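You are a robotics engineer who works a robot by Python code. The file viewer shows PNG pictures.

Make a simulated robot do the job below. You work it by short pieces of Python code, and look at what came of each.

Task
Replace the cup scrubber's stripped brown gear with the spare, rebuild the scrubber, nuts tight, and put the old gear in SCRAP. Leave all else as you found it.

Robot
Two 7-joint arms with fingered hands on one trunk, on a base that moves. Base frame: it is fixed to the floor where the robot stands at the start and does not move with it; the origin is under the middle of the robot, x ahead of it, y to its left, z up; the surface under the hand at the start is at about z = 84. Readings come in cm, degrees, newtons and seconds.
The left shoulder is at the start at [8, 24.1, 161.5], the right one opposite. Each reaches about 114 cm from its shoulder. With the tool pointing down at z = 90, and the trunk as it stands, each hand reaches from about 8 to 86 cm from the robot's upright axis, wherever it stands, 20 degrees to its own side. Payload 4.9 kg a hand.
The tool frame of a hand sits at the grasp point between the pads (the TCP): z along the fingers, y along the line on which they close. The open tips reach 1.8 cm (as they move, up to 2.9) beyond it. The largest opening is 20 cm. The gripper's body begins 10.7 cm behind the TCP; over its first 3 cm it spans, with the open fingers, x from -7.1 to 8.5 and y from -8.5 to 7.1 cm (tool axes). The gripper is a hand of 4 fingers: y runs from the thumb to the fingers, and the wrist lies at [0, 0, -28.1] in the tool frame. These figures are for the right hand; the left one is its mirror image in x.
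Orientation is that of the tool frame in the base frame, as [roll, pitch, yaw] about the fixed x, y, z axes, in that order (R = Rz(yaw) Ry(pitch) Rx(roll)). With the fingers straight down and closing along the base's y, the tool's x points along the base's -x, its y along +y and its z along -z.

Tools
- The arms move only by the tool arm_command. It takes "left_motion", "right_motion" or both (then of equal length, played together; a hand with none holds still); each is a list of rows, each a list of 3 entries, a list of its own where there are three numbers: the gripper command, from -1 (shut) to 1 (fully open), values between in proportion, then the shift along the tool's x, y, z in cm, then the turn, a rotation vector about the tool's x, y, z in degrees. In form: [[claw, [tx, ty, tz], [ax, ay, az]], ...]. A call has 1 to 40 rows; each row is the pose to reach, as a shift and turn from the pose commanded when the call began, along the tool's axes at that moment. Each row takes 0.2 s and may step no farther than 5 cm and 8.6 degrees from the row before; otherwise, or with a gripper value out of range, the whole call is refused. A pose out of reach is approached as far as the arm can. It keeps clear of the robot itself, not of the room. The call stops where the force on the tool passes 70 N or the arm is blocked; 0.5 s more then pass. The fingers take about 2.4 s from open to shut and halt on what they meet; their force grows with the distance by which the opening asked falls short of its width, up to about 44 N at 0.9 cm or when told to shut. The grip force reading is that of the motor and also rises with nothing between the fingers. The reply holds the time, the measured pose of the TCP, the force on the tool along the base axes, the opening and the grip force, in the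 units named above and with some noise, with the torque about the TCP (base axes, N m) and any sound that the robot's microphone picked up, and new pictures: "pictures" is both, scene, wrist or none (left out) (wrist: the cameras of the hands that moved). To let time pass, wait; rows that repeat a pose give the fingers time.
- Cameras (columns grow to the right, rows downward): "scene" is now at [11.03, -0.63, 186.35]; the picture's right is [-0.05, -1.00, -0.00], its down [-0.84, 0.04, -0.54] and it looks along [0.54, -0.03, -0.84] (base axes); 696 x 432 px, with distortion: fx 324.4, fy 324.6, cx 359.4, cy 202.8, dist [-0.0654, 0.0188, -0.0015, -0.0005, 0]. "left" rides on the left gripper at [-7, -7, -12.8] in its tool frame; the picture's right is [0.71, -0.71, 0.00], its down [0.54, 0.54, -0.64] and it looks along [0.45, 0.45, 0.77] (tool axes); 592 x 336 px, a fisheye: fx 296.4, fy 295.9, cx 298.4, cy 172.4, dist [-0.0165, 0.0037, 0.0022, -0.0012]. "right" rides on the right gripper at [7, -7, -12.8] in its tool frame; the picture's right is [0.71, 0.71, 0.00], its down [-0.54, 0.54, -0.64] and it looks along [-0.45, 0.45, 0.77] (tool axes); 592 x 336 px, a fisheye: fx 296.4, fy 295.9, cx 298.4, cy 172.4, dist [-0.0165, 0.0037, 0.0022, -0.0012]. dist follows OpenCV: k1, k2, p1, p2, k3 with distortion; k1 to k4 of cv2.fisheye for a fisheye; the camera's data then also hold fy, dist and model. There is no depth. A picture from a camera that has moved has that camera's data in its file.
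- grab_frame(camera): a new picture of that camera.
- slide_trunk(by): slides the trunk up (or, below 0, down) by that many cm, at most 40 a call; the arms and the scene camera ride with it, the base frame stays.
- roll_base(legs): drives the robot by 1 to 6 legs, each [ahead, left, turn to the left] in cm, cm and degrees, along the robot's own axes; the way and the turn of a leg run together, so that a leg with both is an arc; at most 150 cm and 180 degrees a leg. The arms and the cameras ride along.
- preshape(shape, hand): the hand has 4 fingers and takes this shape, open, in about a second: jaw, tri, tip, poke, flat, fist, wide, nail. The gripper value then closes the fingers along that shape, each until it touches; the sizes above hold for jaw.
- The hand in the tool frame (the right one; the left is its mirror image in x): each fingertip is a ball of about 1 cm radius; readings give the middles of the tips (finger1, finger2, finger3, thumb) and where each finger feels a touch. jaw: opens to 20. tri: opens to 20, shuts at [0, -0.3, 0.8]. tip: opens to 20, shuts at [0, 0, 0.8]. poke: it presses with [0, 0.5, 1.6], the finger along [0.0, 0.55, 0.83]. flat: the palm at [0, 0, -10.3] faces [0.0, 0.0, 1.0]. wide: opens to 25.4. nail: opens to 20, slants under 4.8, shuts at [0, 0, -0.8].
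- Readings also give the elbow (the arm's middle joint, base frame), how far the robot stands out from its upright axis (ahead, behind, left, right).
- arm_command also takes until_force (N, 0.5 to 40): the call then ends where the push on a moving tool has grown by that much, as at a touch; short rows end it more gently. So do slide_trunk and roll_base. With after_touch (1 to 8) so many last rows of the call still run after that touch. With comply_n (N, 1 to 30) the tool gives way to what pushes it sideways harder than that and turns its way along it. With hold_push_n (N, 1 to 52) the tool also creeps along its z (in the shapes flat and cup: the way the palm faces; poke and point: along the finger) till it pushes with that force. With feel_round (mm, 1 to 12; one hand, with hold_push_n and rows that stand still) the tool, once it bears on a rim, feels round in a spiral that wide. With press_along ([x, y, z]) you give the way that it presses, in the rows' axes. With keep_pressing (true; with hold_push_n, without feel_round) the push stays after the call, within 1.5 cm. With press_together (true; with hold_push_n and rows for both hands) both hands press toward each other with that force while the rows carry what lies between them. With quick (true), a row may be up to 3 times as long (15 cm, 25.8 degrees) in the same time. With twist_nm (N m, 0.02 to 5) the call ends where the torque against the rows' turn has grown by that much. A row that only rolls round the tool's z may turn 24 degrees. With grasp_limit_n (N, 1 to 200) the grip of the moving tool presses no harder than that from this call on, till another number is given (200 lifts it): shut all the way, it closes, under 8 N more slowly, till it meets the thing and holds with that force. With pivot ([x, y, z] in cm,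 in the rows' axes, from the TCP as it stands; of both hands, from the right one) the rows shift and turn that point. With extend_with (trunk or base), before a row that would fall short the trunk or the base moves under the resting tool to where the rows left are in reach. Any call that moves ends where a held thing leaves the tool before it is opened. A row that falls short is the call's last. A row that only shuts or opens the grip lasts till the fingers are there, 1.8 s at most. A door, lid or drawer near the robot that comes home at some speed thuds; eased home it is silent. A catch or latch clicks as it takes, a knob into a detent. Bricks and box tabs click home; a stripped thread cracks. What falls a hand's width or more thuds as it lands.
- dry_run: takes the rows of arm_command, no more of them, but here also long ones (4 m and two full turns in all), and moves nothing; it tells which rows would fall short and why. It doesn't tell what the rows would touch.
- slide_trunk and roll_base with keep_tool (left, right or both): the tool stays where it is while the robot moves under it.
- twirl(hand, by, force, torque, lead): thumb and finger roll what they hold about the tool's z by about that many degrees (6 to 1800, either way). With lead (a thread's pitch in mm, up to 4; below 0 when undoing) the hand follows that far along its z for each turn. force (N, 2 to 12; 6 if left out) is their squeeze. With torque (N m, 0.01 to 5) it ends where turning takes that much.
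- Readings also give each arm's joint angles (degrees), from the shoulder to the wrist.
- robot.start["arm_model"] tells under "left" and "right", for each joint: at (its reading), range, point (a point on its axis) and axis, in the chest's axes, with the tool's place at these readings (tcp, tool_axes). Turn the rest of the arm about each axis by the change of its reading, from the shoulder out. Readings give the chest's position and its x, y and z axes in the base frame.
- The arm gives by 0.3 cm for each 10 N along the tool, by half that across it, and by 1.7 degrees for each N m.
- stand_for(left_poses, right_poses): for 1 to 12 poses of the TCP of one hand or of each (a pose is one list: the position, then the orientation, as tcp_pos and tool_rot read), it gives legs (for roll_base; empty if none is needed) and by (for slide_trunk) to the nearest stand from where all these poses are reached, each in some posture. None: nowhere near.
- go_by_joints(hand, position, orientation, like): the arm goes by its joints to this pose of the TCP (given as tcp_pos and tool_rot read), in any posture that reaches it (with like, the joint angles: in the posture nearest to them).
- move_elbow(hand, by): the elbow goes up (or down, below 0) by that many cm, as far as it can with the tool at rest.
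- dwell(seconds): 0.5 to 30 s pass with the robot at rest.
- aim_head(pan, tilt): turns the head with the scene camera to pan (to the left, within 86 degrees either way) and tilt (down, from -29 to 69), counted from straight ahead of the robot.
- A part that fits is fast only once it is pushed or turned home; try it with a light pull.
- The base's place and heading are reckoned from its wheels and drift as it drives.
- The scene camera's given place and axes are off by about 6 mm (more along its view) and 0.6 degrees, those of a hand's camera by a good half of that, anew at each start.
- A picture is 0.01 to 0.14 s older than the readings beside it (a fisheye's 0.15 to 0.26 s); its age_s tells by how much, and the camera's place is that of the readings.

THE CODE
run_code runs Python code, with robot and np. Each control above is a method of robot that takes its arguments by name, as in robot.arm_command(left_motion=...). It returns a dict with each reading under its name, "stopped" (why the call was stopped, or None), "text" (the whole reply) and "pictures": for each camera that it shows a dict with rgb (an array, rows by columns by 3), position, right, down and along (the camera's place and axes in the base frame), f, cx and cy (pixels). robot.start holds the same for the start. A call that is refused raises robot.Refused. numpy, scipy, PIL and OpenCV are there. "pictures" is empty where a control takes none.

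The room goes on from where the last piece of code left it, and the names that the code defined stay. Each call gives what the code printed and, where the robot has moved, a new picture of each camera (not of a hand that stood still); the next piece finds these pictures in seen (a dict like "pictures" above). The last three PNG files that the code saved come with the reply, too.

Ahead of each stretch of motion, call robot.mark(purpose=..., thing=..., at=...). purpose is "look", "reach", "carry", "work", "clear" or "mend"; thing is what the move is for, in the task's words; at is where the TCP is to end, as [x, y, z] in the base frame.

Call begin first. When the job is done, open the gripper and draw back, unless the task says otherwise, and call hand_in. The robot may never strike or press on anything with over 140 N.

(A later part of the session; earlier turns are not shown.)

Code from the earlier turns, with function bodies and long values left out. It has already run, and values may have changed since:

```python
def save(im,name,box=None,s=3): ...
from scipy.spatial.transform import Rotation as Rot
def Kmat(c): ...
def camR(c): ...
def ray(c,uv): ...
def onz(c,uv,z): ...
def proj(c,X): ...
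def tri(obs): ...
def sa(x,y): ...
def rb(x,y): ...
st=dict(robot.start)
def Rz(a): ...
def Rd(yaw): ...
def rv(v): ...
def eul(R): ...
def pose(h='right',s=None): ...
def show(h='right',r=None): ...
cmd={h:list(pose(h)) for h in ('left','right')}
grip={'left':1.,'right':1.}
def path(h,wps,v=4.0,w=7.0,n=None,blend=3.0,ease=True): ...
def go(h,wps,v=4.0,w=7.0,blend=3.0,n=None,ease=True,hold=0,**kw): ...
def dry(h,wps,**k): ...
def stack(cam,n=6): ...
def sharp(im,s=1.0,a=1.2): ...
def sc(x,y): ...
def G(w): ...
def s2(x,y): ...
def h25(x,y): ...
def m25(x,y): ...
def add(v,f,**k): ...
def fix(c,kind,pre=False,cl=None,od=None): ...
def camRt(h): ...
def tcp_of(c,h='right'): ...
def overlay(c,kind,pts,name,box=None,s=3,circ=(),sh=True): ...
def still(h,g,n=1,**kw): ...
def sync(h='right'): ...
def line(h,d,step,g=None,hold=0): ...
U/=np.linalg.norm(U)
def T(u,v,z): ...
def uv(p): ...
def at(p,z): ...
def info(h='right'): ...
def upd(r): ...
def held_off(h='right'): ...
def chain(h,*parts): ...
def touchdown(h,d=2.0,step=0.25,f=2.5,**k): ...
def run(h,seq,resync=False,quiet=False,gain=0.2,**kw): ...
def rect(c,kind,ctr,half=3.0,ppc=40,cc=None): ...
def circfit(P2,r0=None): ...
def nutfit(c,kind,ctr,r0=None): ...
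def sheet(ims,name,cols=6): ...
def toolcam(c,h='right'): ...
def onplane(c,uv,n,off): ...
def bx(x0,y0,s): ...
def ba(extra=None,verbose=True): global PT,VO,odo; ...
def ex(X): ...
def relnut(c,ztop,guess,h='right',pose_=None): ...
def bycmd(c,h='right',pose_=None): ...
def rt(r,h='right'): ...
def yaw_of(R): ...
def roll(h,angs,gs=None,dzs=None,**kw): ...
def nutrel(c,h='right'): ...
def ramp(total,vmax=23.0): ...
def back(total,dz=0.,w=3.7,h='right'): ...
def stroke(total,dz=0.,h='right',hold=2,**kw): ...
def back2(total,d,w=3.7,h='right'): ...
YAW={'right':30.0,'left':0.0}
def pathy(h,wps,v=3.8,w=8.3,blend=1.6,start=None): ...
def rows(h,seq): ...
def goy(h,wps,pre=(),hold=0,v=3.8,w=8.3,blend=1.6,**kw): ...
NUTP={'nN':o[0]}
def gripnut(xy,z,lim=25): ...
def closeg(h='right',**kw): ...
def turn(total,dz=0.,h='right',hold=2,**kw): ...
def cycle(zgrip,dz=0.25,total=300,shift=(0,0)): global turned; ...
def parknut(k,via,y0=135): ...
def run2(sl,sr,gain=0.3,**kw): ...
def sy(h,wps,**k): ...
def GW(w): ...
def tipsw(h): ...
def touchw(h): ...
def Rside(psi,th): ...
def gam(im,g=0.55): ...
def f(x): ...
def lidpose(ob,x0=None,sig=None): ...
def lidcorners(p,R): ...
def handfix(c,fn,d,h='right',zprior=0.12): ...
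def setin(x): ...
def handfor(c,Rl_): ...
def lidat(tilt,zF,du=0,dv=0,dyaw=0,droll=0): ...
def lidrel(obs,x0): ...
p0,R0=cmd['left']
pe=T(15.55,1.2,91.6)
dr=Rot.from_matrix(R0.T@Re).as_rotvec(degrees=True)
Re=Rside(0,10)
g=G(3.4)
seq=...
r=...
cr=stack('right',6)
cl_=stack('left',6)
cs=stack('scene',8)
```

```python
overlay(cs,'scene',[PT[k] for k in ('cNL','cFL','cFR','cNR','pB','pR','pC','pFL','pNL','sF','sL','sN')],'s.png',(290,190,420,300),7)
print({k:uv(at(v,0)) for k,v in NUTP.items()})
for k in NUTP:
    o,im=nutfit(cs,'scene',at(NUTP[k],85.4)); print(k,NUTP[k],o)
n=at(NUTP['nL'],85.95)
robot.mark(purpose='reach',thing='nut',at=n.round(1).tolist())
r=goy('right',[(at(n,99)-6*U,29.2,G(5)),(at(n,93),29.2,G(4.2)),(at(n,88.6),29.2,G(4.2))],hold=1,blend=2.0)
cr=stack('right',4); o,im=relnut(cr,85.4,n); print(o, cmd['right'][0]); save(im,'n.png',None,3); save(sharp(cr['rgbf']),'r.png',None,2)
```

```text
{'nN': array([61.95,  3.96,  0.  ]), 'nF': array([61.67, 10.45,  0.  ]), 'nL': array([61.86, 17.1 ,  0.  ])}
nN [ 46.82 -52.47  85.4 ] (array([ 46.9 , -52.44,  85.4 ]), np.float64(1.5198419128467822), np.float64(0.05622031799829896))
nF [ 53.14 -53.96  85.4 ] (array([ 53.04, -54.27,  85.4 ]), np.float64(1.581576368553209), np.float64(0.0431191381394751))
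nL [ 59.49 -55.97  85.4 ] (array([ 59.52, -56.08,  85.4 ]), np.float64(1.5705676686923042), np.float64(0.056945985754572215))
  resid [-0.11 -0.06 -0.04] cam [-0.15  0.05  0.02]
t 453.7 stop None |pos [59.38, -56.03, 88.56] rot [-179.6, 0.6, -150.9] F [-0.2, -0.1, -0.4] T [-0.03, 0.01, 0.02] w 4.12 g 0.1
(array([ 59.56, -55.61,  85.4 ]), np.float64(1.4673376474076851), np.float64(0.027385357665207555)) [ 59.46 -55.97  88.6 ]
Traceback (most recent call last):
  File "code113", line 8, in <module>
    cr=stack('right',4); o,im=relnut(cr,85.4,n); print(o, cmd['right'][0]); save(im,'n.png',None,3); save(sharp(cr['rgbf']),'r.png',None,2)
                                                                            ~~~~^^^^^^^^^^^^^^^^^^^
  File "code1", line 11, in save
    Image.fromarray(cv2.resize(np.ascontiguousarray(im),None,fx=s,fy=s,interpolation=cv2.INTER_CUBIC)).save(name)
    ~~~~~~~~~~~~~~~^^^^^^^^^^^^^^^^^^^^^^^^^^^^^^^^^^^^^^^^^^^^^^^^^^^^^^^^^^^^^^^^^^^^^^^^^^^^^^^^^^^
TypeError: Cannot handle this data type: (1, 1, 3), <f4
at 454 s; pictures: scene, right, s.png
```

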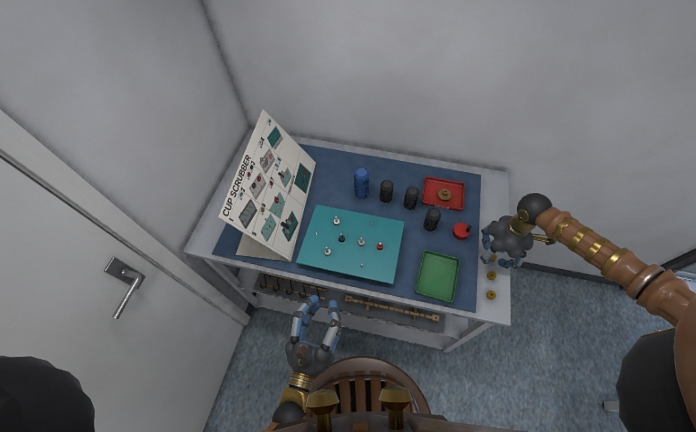

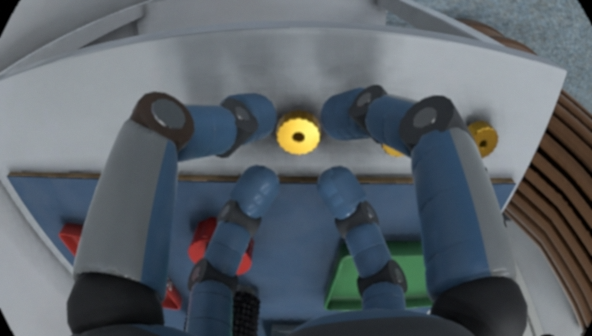

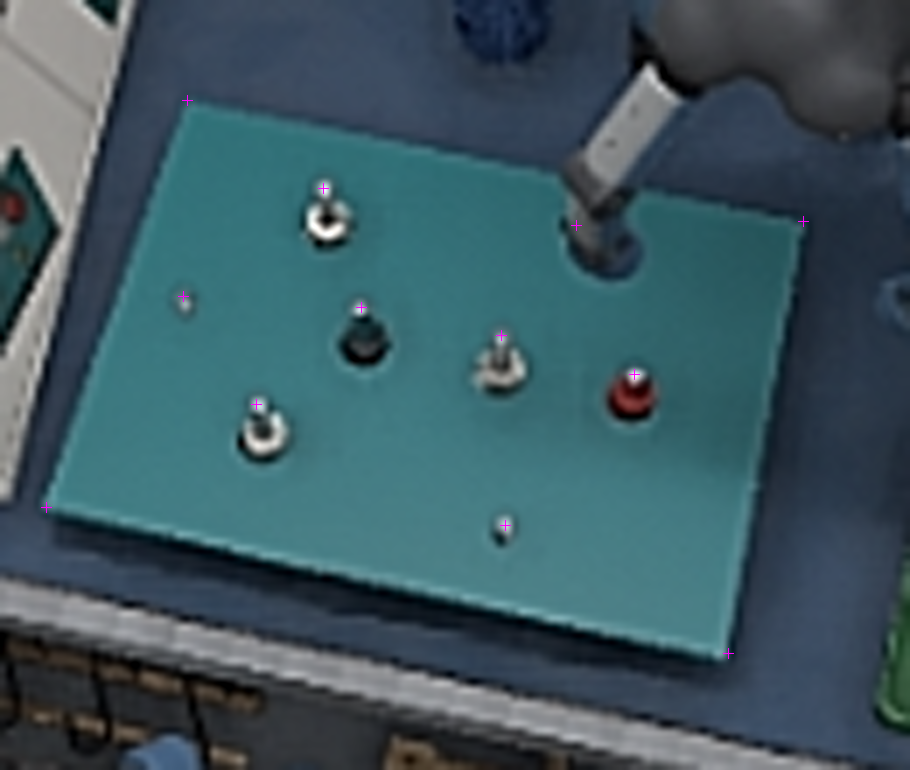

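```python
cc=fix(bycmd(cr,'right'),'right')
overlay(bycmd(cr,'right'),'right',[at(NUTP['nL'],85.4)],'r.png',(260,95,340,175),10,circ=[(at(NUTP['nL'],85.4),1.375),(at(NUTP['nL'],84.0),1.375)],sh=False)
g_=cr['rgbf'][130:144,291:305,0]; w_=np.clip(150-g_,0,None); yy,xx=np.mgrid[130:144,291:305]; uh=np.array([(w_*xx).sum(),(w_*yy).sum()])/w_.sum(); print(uh)
for z in (85.2,85.4,85.6,85.8): print(z,onz(cc,uh,z))
```

```text
[298.03 136.55]
85.2 [ 59.61 -55.44  85.2 ]
85.4 [ 59.58 -55.57  85.4 ]
85.6 [ 59.54 -55.69  85.6 ]
85.8 [ 59.51 -55.81  85.8 ]
at 454 s; pictures: r.png
```

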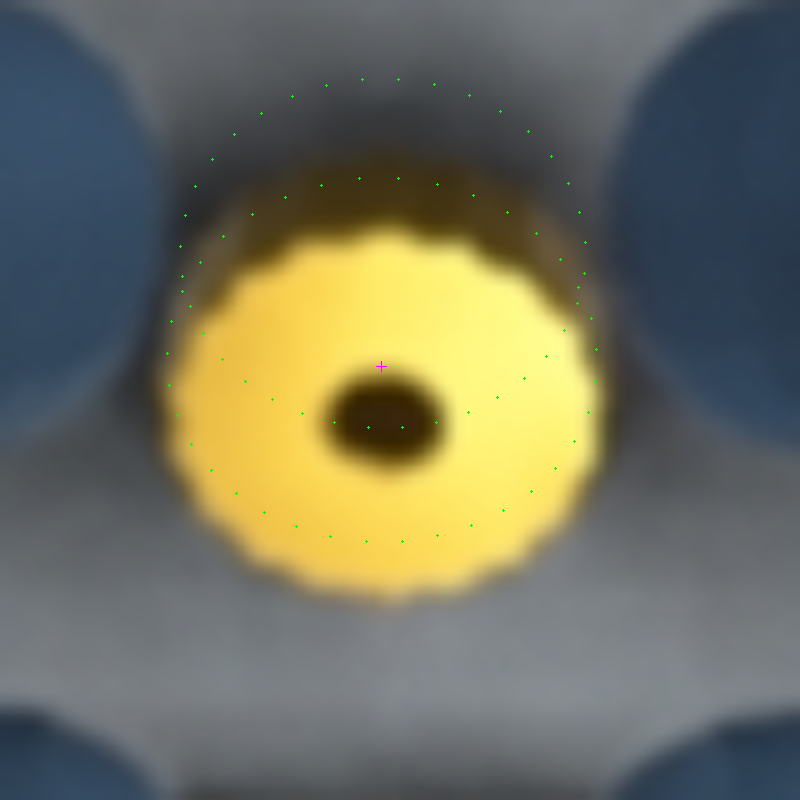

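```python
n=np.array([59.53,-55.74,85.95]); R1=cmd['right'][1]; g=G(4.0)
seq=[(at(n,z),R1,g) for z in (87.8,87.0,86.5,86.15,85.95)]
r=run('right',seq+[seq[-1]],until_force=3,gain=0)
cr=stack('right',3); o,im=relnut(cr,85.4,n); print(o, cmd['right'][0])
r=closeg(grasp_limit_n=12); info()
cr=stack('right',3); print(nutrel(cr)); save(sharp(cr['rgbf']),'r.png',(240,100,360,220),7)
```

```text
resid [ 0.13 -0.04  0.04] cam [0.1  0.09 0.14]
t 455.6 stop None |pos [59.66, -55.78, 85.99] rot [-179.6, 0.6, -150.9] F [-0.7, -0.4, 1.3] T [-0.02, 0.04, -0.01] w 3.95 g 0.0
(array([ 59.36, -55.96,  85.4 ]), np.float64(1.4862388651974918), np.float64(0.03756258179912764)) [ 59.53 -55.74  85.95]
  grip w 1.89 g 8.4 off(world) [-0.23  0.01  0.  ] F [0.09, -0.19, 1.47]
  mean [0.09, -0.19, 1.47] tips [[2.26, 0.09, 0.73], [0.02, 2.12, 0.8], [-1.86, 0.03, 0.75], [-0.02, -1.88, 0.79]] touch [[1.4, 0.14, 0.82], [-0.05, 1.44, 0.98], [-1.14, -0.05, 0.82], [0.03, -1.22, 0.78]] []
(np.float64(85.65828511365692), array([-0.19,  0.05]), np.float64(1.370701362950656), np.float64(0.030018167964996456))
at 457 s; pictures: scene, right, r.png
```

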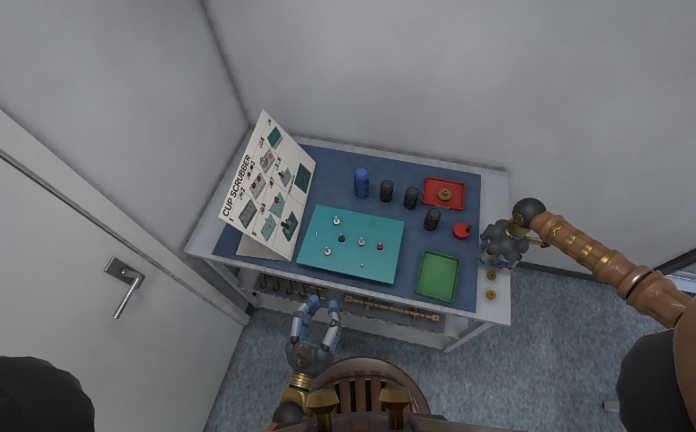

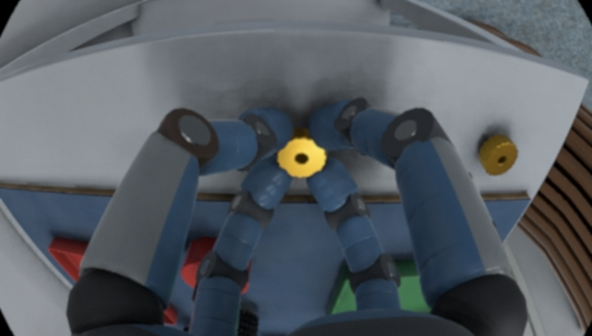

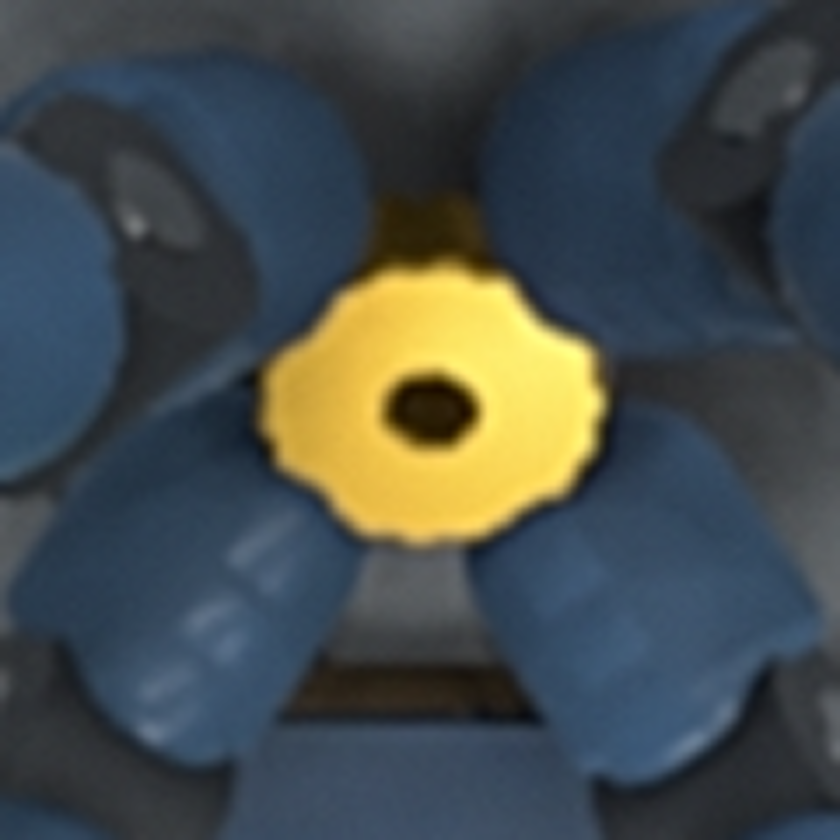

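```python
NOFF=held_off('right'); print(NOFF)
NC=dict(nN=np.array([57.38,-12.38,0]),nF=np.array([72.41,-16.59,0]),nL=np.array([69.53,2.11,0]))
def over(xy,z,yaw,off=None): return at(xy,z)-Rd(yaw)@(NOFF if off is None else off)
p=cmd['right'][0]; q=over(NC['nL'],95.0,125)
robot.mark(purpose='carry',thing='nut',at=at(NC['nL'],91.3).round(1).tolist())
r=goy('right',[(at(p,88.5),29.2,-1),(T(54,14,98),45,-1),(at(q,98.5),122,-1),(q,125,-1)],hold=2,blend=2.0); info()
cr=stack('right',5); save(sharp(cr['rgbf']),'r.png',None,2.5)
overlay(bycmd(cr,'right'),'right',[PT[k] for k in ('sL','pB','pNL','pFL','hB','hNL','hFL')],'o.png',(240,70,360,190),8)
cl_=stack('left',6); save(sharp(cl_['rgbf']),'l.png',(180,0,280,90),9)
```

```text
[0.2  0.12 0.  ]
  resid [-0.04  0.03  0.17] cam [-0.26 -0.12  0.04]
t 462.5 stop None |pos [69.47, 2.37, 95.17] rot [-179.6, -0.2, -55.2] F [0.6, -0.1, -1.2] T [0.0, -0.02, 0.01] w 1.89 g 12.2
  mean [0.02, -0.19, -0.68] tips [[2.14, 0.02, 0.75], [0.02, 2.12, 0.8], [-1.86, 0.03, 0.75], [-0.02, -1.88, 0.79]] touch [[1.46, 0.02, 0.8], [-0.04, 1.37, 0.81], [-1.21, 0.03, 0.8], [0.03, -1.16, 0.8]] []
at 462 s; pictures: scene, right, r.png, o.png, l.png
```

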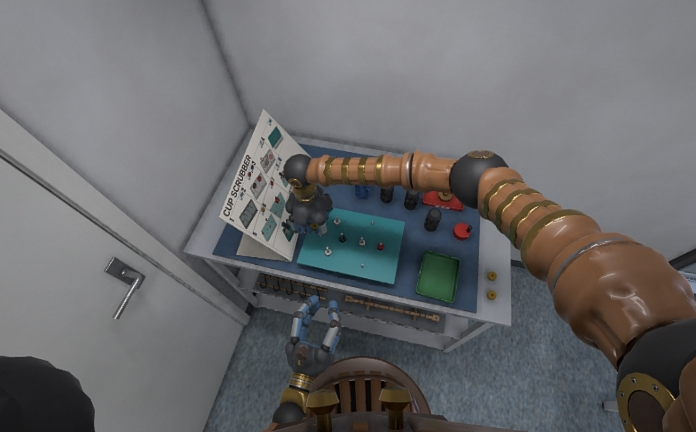

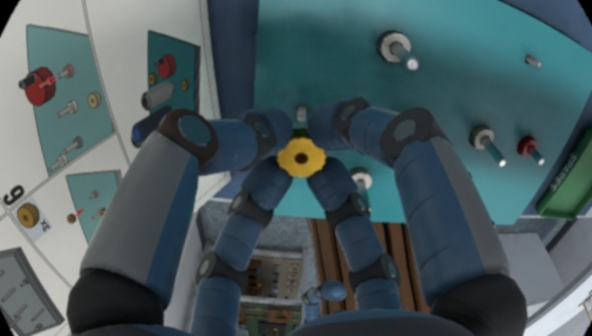

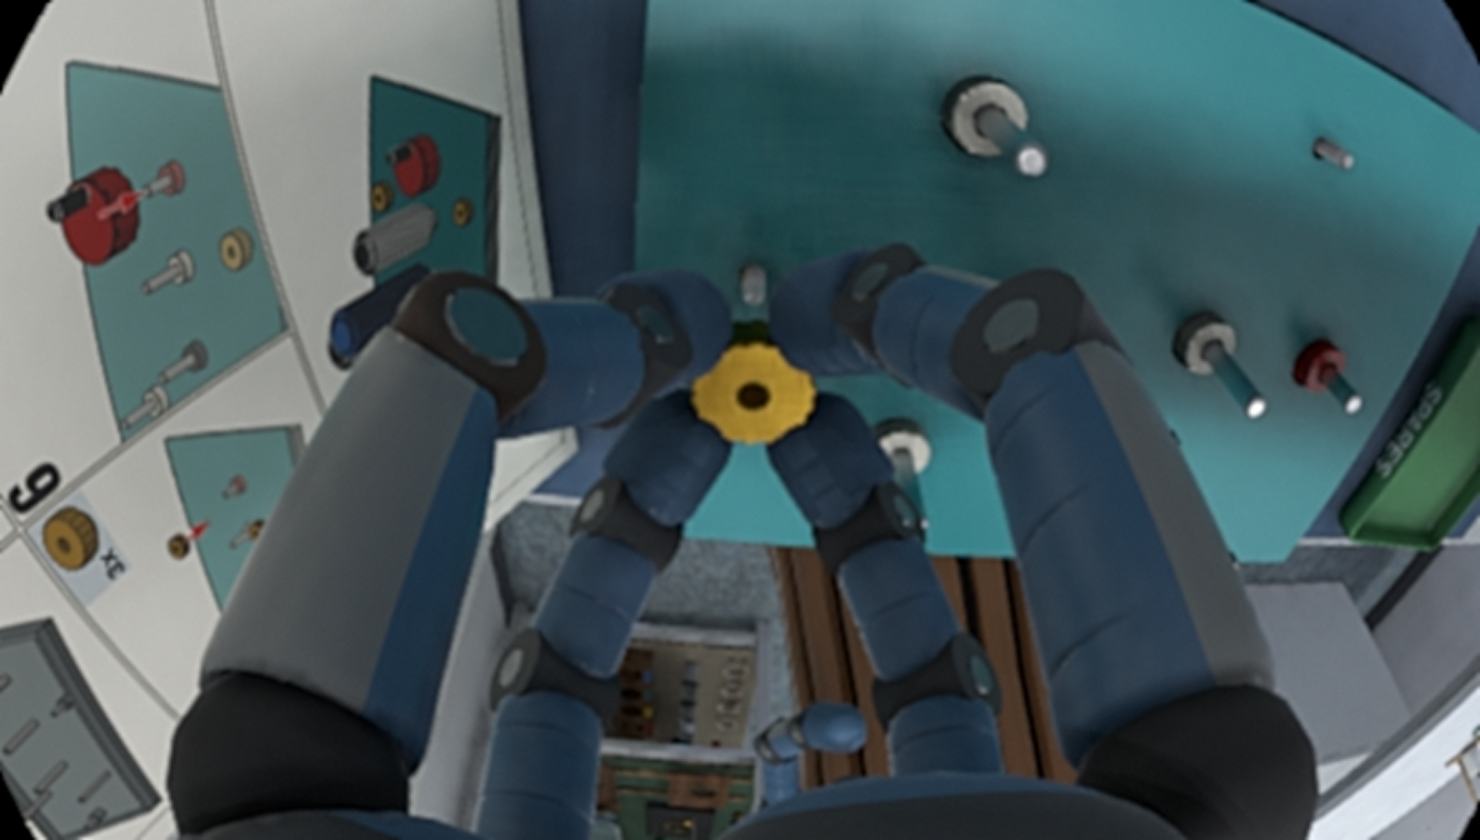

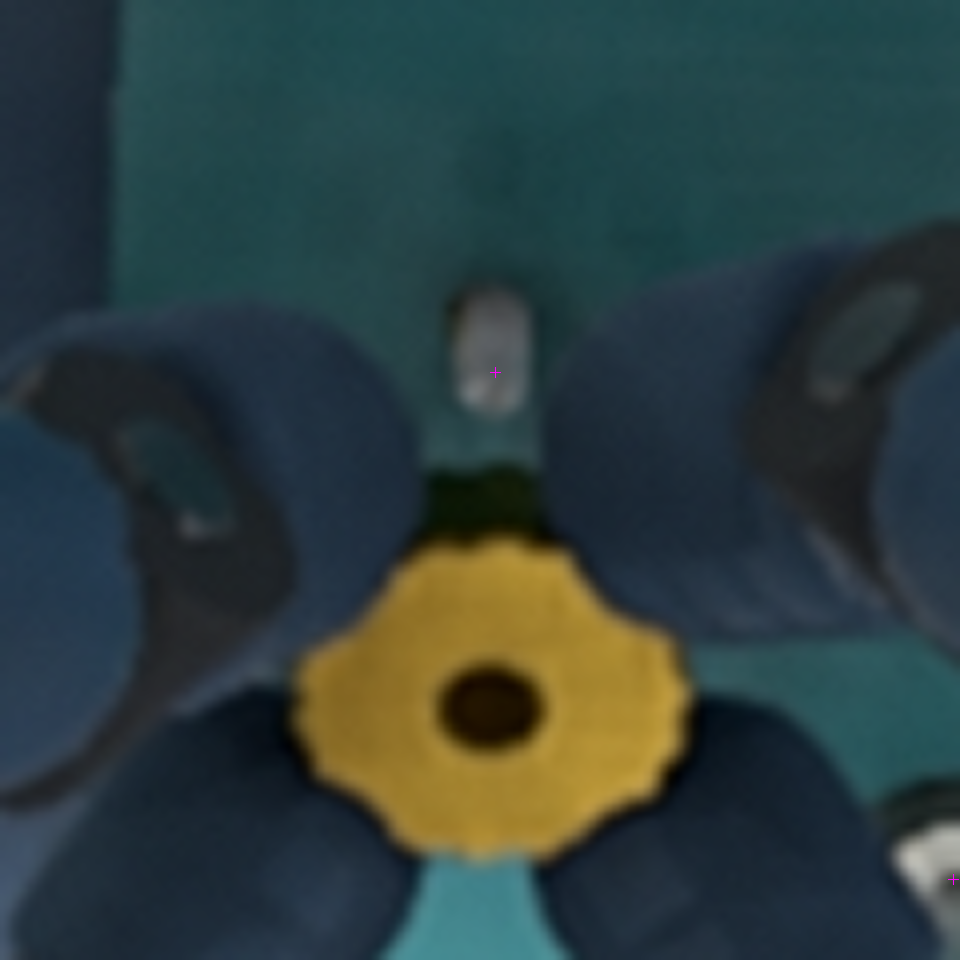

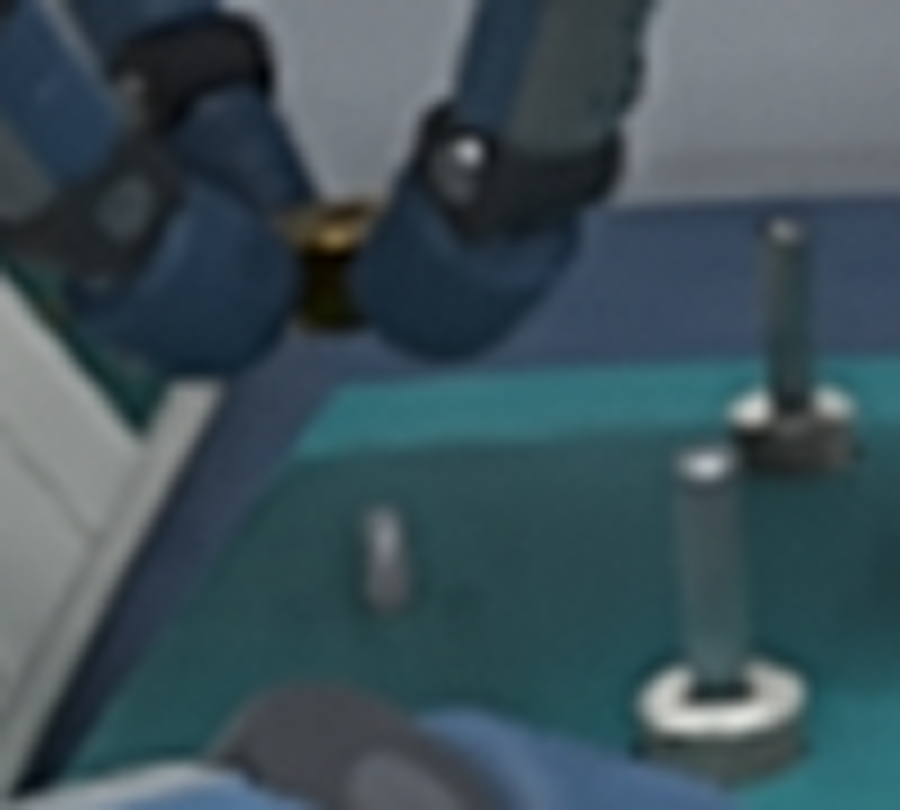

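```python
xo=handfix(cr,h25,dict(pFL=(1030,159),hFL=(986,117),pR=(1256,406),pC=(1353,404),sF=(1346,162),sL=(754,295)))
def nutin(c,ztool=0.28):
    p,R=cmd['right']; cc=fix(bycmd(c,'right'),'right')
    u0=proj(cc,p+R@(held_off()+[0,0,ztool])).round().astype(int)
    g_=c['rgbf'][u0[1]-8:u0[1]+9,u0[0]-9:u0[0]+10,0]; w_=np.clip(np.percentile(g_,70)*0.65-g_,0,None); yy,xx=np.mgrid[u0[1]-8:u0[1]+9,u0[0]-9:u0[0]+10]
    uh=np.array([(w_*xx).sum(),(w_*yy).sum()])/w_.sum(); X=onz(cc,uh,p[2]-ztool); return R.T@(X-p),uh
print(nutin(cr),nutin(cr,0.2),nutin(cr,0.4),held_off())
p,R=cmd['right']; o=nutin(cr)[0]; X=p+xo[:3]+R@o; print('nut',X,'stud',PT['sL'],'move',(PT['sL']-X)[:2],'cmd',p)
```

```text
hand offset [ 0.03 -0.06 -0.18  0.14 -0.08 -0.14] res [ 0.1 -0.5  2.6  1.1 -2.1  0.1 -1.1  0.4  0.5 -1.9 -0.9  0.2]
(array([0.14, 0.09, 0.28]), array([300.8, 158. ])) (array([0.18, 0.05, 0.2 ]), array([300.8 , 158.01])) (array([0.08, 0.16, 0.4 ]), array([300.8, 158. ])) [0.14 0.12 0.  ]
nut [69.52  2.11 94.56] stud [69.66  2.08 90.22] move [ 0.15 -0.03] cmd [69.48  2.33 95.02]
at 462 s; pictures: none, as the robot has not moved
```

```python
NOFF=np.array([0.14,0.105,0]); p,R=cmd['right']; q=p+[0.1,-0.03,0]
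seq=[(at(q,z),R,-1) for z in [94.2,93.4,92.8,92.4]+list(np.arange(92.2,90.7,-0.2))]
r=run('right',seq,until_force=2.5,gain=0); info(); print(cmd['right'][0])
cr=stack('right',3); print(nutin(cr)); save(sharp(cr['rgbf']),'r.png',(240,100,360,220),7)
cl_=stack('left',6); save(sharp(cl_['rgbf']),'l.png',(180,0,280,90),9)
```

```text
t 465.0 stop stopped in row 9 (right hand): the force on the tool changed by as much as was asked; the commanded pose now lies on the row's line, as far along as the tool got |pos [69.8, 2.32, 91.99] rot [-179.6, -0.2, -55.2] F [0.1, 0.5, 1.2] T [0.01, -0.01, -0.03] w 1.9 g 12.4
  mean None tips [[2.14, 0.02, 0.75], [0.02, 2.12, 0.8], [-1.86, 0.03, 0.75], [-0.02, -1.88, 0.79]] touch [[1.41, 0.19, 0.79], [-0.13, 1.34, 0.78], [-1.23, 0.0, 0.83], [-0.05, -1.23, 0.83]] []
[69.58  2.3  92.  ]
(array([0.11, 0.1 , 0.28]), array([300.51, 158.44]))
at 465 s; pictures: scene, right, r.png, l.png
```

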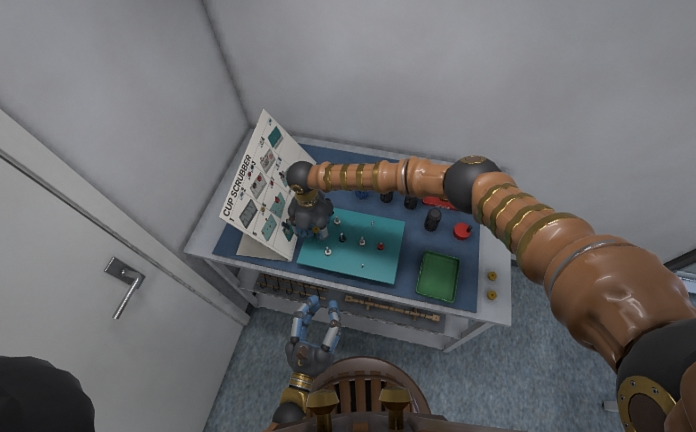

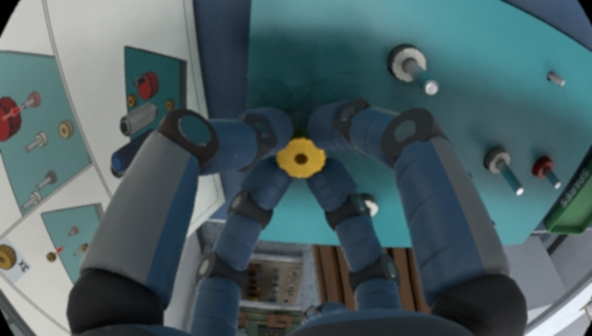

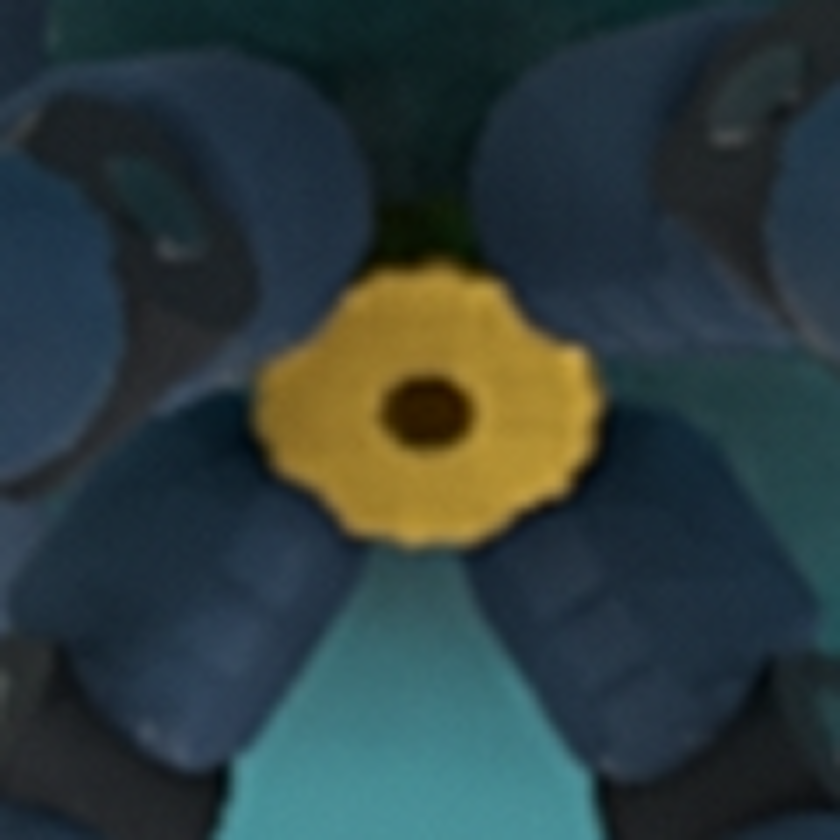

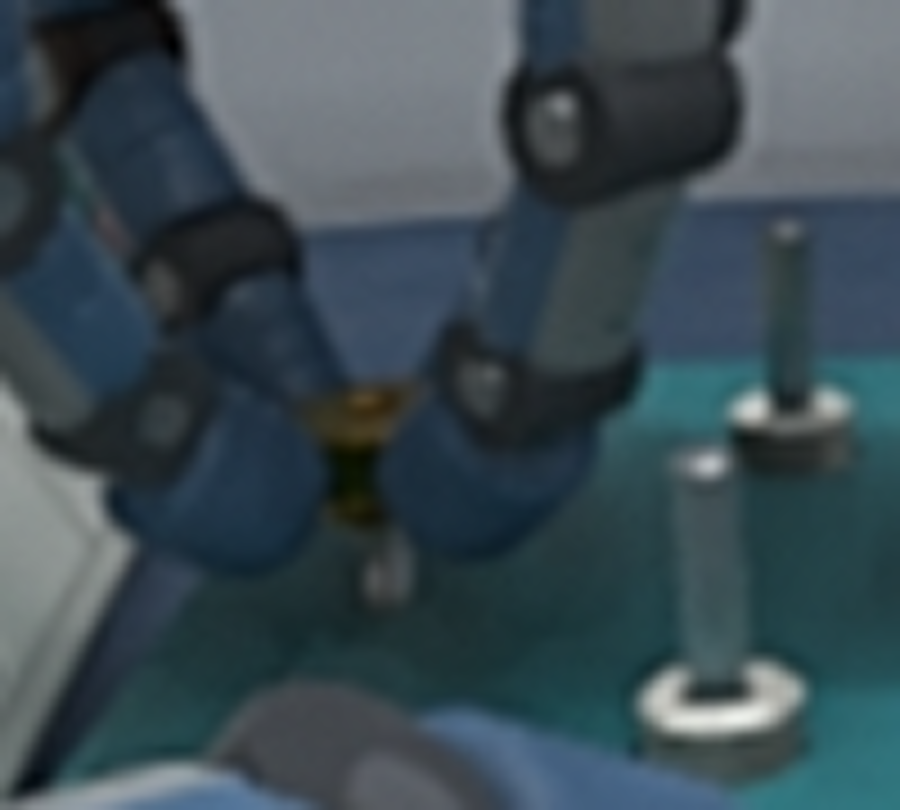

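```python
def blob(c,X,cc,rad=4,pw=2):
    u=proj(cc,X); g_=c['rgbf'].min(2)
    for it in range(3):
        u0=u.round().astype(int); yy,xx=np.mgrid[u0[1]-rad:u0[1]+rad+1,u0[0]-rad:u0[0]+rad+1]; w_=g_[yy,xx]; w_=np.clip(w_-(np.median(w_)+w_.max())/2,0,None)
        u=np.array([(w_*xx).sum(),(w_*yy).sum()])/w_.sum()
    return u
cr=stack('right',6); cc=fix(bycmd(cr,'right'),'right')
overlay(bycmd(cr,'right'),'right',[PT[k] for k in ('sF','pR','pC','pFL','hR','hC','hFL')],'o.png',(370,30,592,210),6)
d={k:tuple(blob(cr,PT[k],cc,6)) for k in ('pFL','pR','pC')}; print(d)
xo=handfix(cr,lambda x,y:(x,y),d)
p,R=cmd['right']; X=p+xo[:3]+R@nutin(cr)[0]; print('nut',X,'move',(PT['sL']-X)[:2])
```

```text
{'pFL': (np.float64(428.70655486161405), np.float64(86.25533491796784)), 'pR': (np.float64(519.4211369578214), np.float64(191.3249806596868)), 'pC': (np.float64(557.2362664366732), np.float64(185.34375402511913))}
hand offset [-0.08 -0.25 -0.32  0.17 -0.08 -0.14] res [ 1.  -0.  -1.8 -0.8 -0.1  0.2]
nut [69.48  1.9  91.4 ] move [0.18 0.18]
at 465 s; pictures: o.png
```

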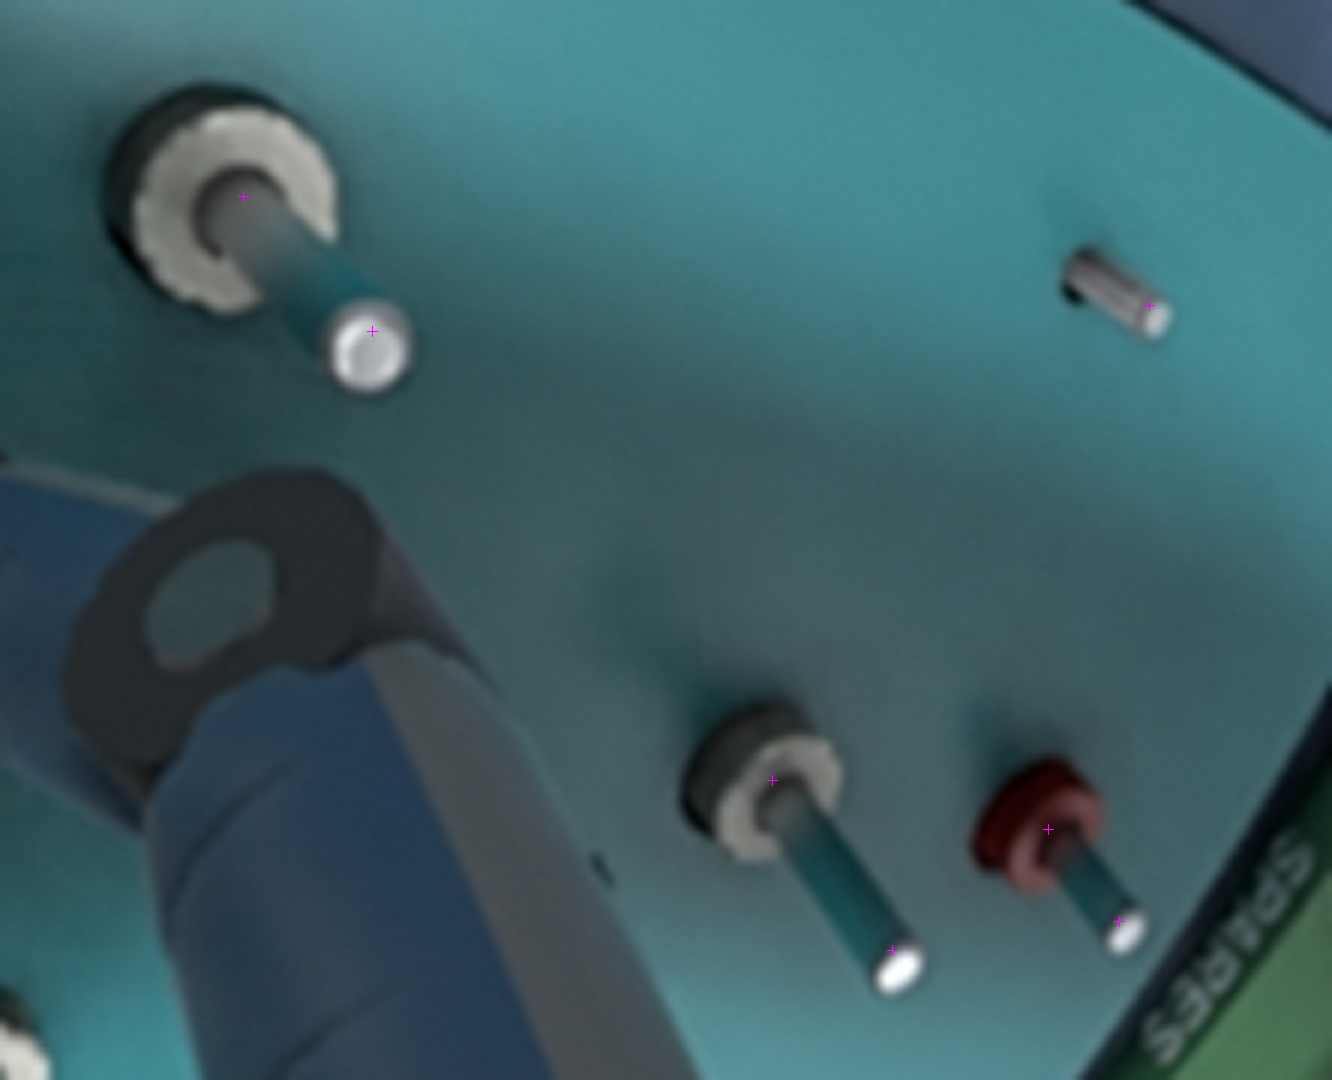

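```python
robot.mark(purpose='work',thing='nut',at=at(NC['nL'],91.3).round(1).tolist())
c0=[cmd['right'][0].copy(),cmd['right'][1].copy()]
r=still('right',-1,3,hold_push_n=5,feel_round=3); info(); print(r['text'][-700:]); print(cmd['right'][0])
cr=stack('right',4); print(nutin(cr)); save(sharp(cr['rgbf']),'r.png',(240,100,360,220),7)
cl_=stack('left',6); save(sharp(cl_['rgbf']),'l.png',(180,0,280,90),9)
```

```text
t 474.4 stop stopped in row 3 (right hand): it sank and bears again, or is held from two sides; the commanded pose is now the measured one |pos [69.61, 2.41, 90.83] rot [-179.9, -0.6, -55.2] F [-1.0, -0.6, 0.8] T [0.01, -0.01, 0.0] w 1.92 g 11.6
  mean [-0.06, -0.3, 1.65] tips [[2.14, 0.02, 0.75], [0.02, 2.12, 0.8], [-1.86, 0.03, 0.75], [-0.02, -1.82, 0.79]] touch [[1.36, 0.02, 0.8], [-0.11, 1.36, 0.82], [-1.23, 0.04, 0.81], [0.06, -1.2, 0.82]] []
02, 0.8], [-0.11, 1.36, 0.82], [-1.23, 0.04, 0.81], [0.06, -1.2, 0.82]]
right_joint angles: [3.5, 55.0, -98.8, 66.0, 59.0, -69.8, -143.8]
right_elbow: [53.07, -32.1, 135.74]
right joints allow a turn about the tool's z of: [340.0, -30.0]
the right tool went since the first touch: [-0.19, 0.08, -1.07]
trunk travel left (down, up): [-63.4, 20.6]
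robot x, y, heading: [8.75, -9.97, 0.1]
stands out: [73.3, 30.0, 41.3, 32.2]
chest position: [9.07, -9.82, 161.66]
chest axes: [[1.0, -0.0006, -0.0023], [0.0006, 1.0, -0.0008], [0.0023, 0.0008, 1.0]]
head pan, tilt: [-3.0, 57.2]
stopped in row 3 (right hand): it sank and bears again, or is held from two sides; the commanded pose is now the measured one
[69.61  2.41 90.83]
(array([0.07, 0.15, 0.28]), array([300.61, 159.39]))
at 474 s; pictures: scene, right, r.png, l.png
```

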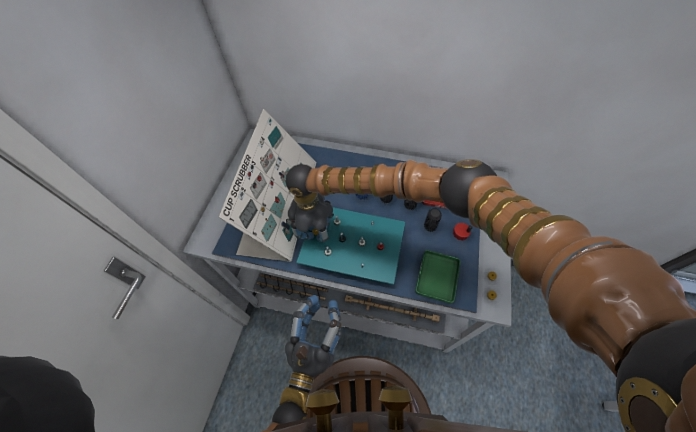

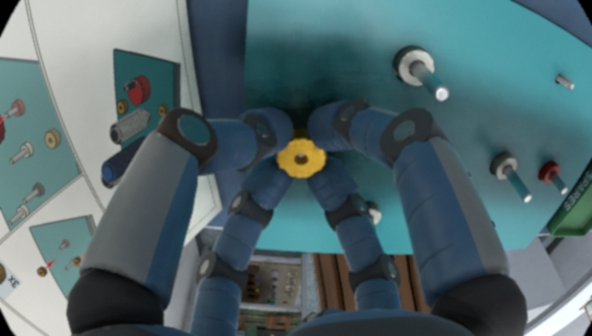

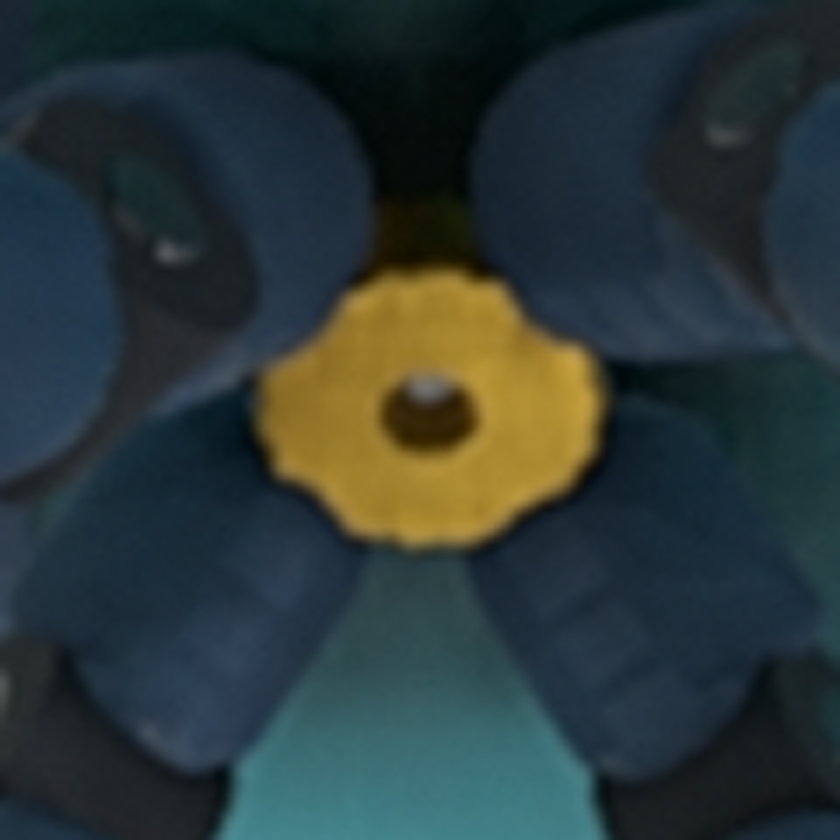

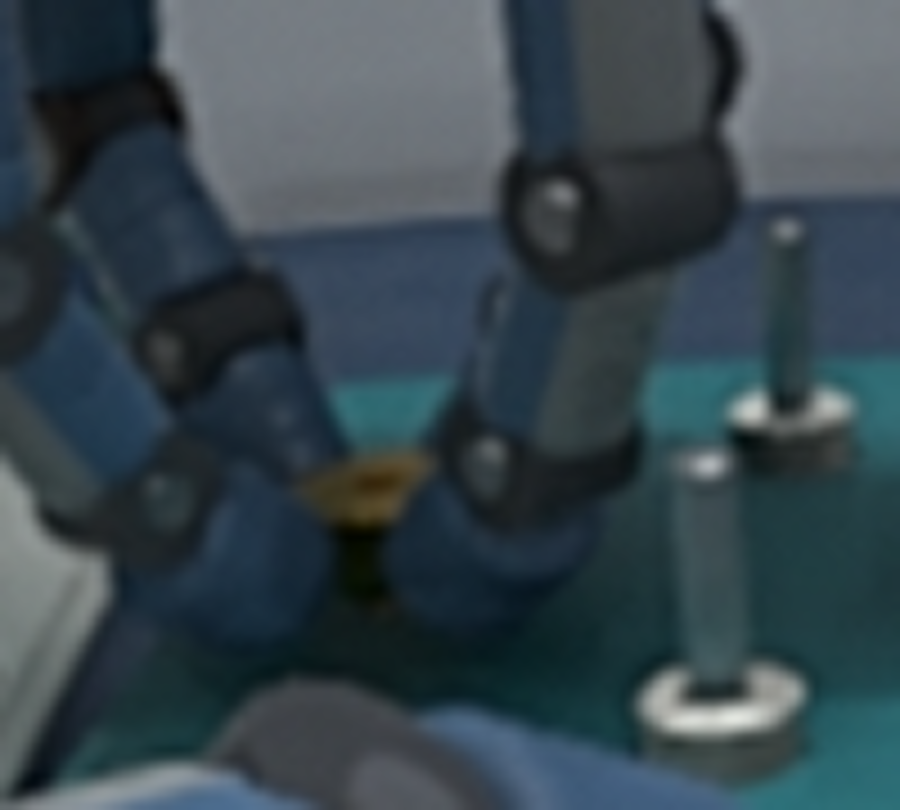

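```python
def screw(total,off=(0,0),vmax=23.0,pre=0,hold=1,dz=0.0,**kw):
    """clockwise stroke about the nut's axis (off = its place in the tool frame)"""
    p,R=cmd['right']; a=[0]*pre+ramp(total,vmax); a+=[a[-1]]*hold; o=np.array([off[0],off[1],0.])
    rws=[[-1,[0,0,float(dz*x/total)],[0,0,float(x)]] for x in a]
    if np.linalg.norm(o)>0.03: kw['pivot']=o.tolist()
    else: o=o*0
    kw.setdefault('pictures','wrist')
    r=upd(robot.arm_command(right_motion=rws,**kw)); grip['right']=-1
    pm,Rm=pose('right'); an=total
    if r['stopped']:
        M=R.T@Rm; an=np.degrees(np.arctan2(M[1,0],M[0,0])); an=(an+20)%360-20
    R2=R@Rz(an); q=p+R@o-R2@o+R[:,2]*dz*an/total
    if 'hold_push_n' in kw: q[2]=pm[2]
    cmd['right']=[q,R2]; YAW['right']-=an
    show(); print('   turned',round(an,1),'mean',st.get('right_mean force'),'off',held_off(),[l for l in r['text'].split('\n') if 'sound' in l or 'heard' in l or 'micro' in l])
    return an
YAW['right']=124.8
turned=screw(278,off=(0.125,0.11),hold=2,hold_push_n=3,twist_nm=0.2)
cr=stack('right',4); save(sharp(cr['rgbf']),'r.png',(240,100,360,220),7)
cl_=stack('left',6); save(sharp(cl_['rgbf']),'l.png',(180,0,280,90),9)
```

```text
t 479.2 stop None |pos [69.43, 2.22, 90.82] rot [179.4, -0.3, 26.8] F [-0.3, 0.6, 0.2] T [0.03, 0.03, 0.0] w 1.86 g 12.2
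   turned 278 mean [0.71, 0.63, 2.22] off [0.14 0.1  0.  ] []
at 479 s; pictures: scene, right, r.png, l.png
```

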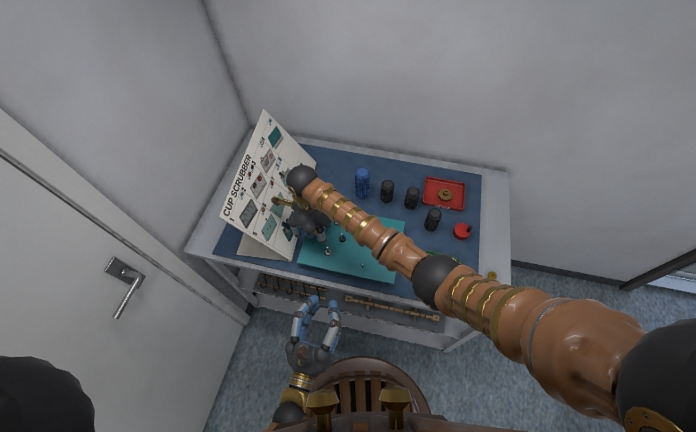

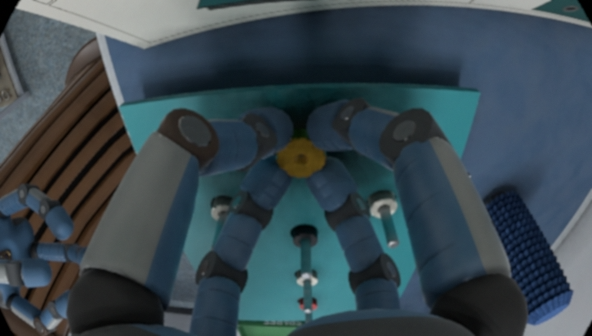

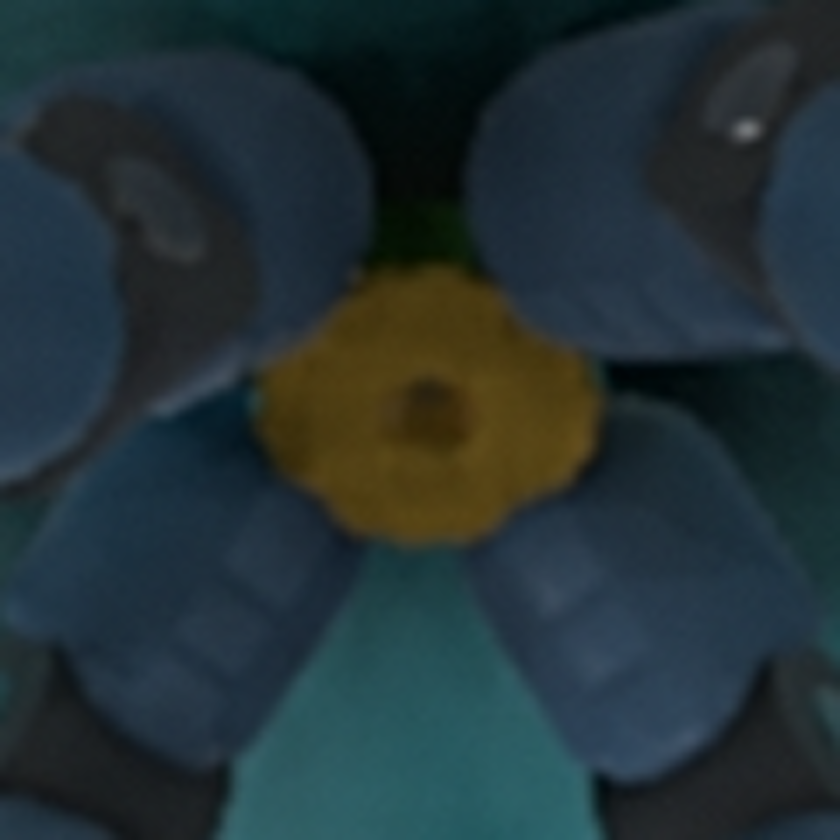

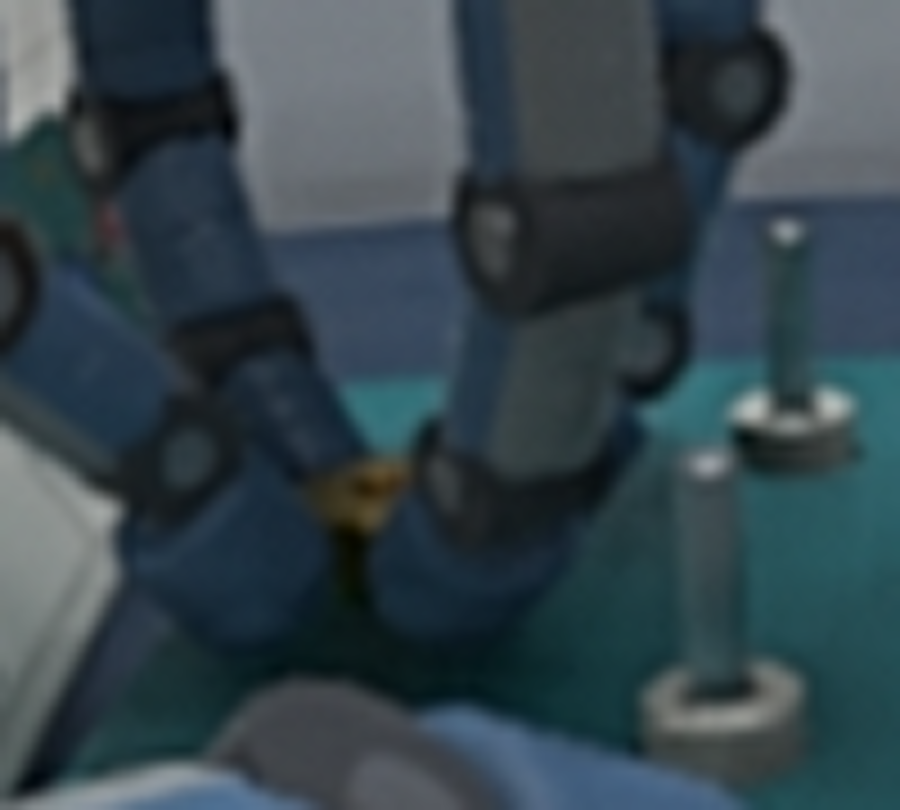

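```python
z0=cmd['right'][0][2]
r=run('right',line('right',[0,0,0.3],0.1,hold=2),gain=0); info(); print(cmd['right'][0])
cl_=stack('left',6); save(sharp(cl_['rgbf']),'l.png',(180,0,280,90),9)
```

```text
t 480.8 stop None |pos [69.43, 2.23, 90.87] rot [179.4, -0.4, 26.8] F [0.9, 0.2, -6.4] T [0.03, 0.02, 0.01] w 1.86 g 11.6
  mean [1.17, 0.58, -5.26] tips [[2.14, 0.02, 0.75], [0.02, 2.12, 0.8], [-1.86, 0.03, 0.75], [0.02, -1.92, 0.88]] touch [[1.4, 0.01, 0.75], [-0.09, 1.39, 0.83], [-1.19, -0.07, 0.85], [0.03, -1.15, 0.85]] []
[69.43  2.29 91.12]
at 481 s; pictures: scene, l.png
```

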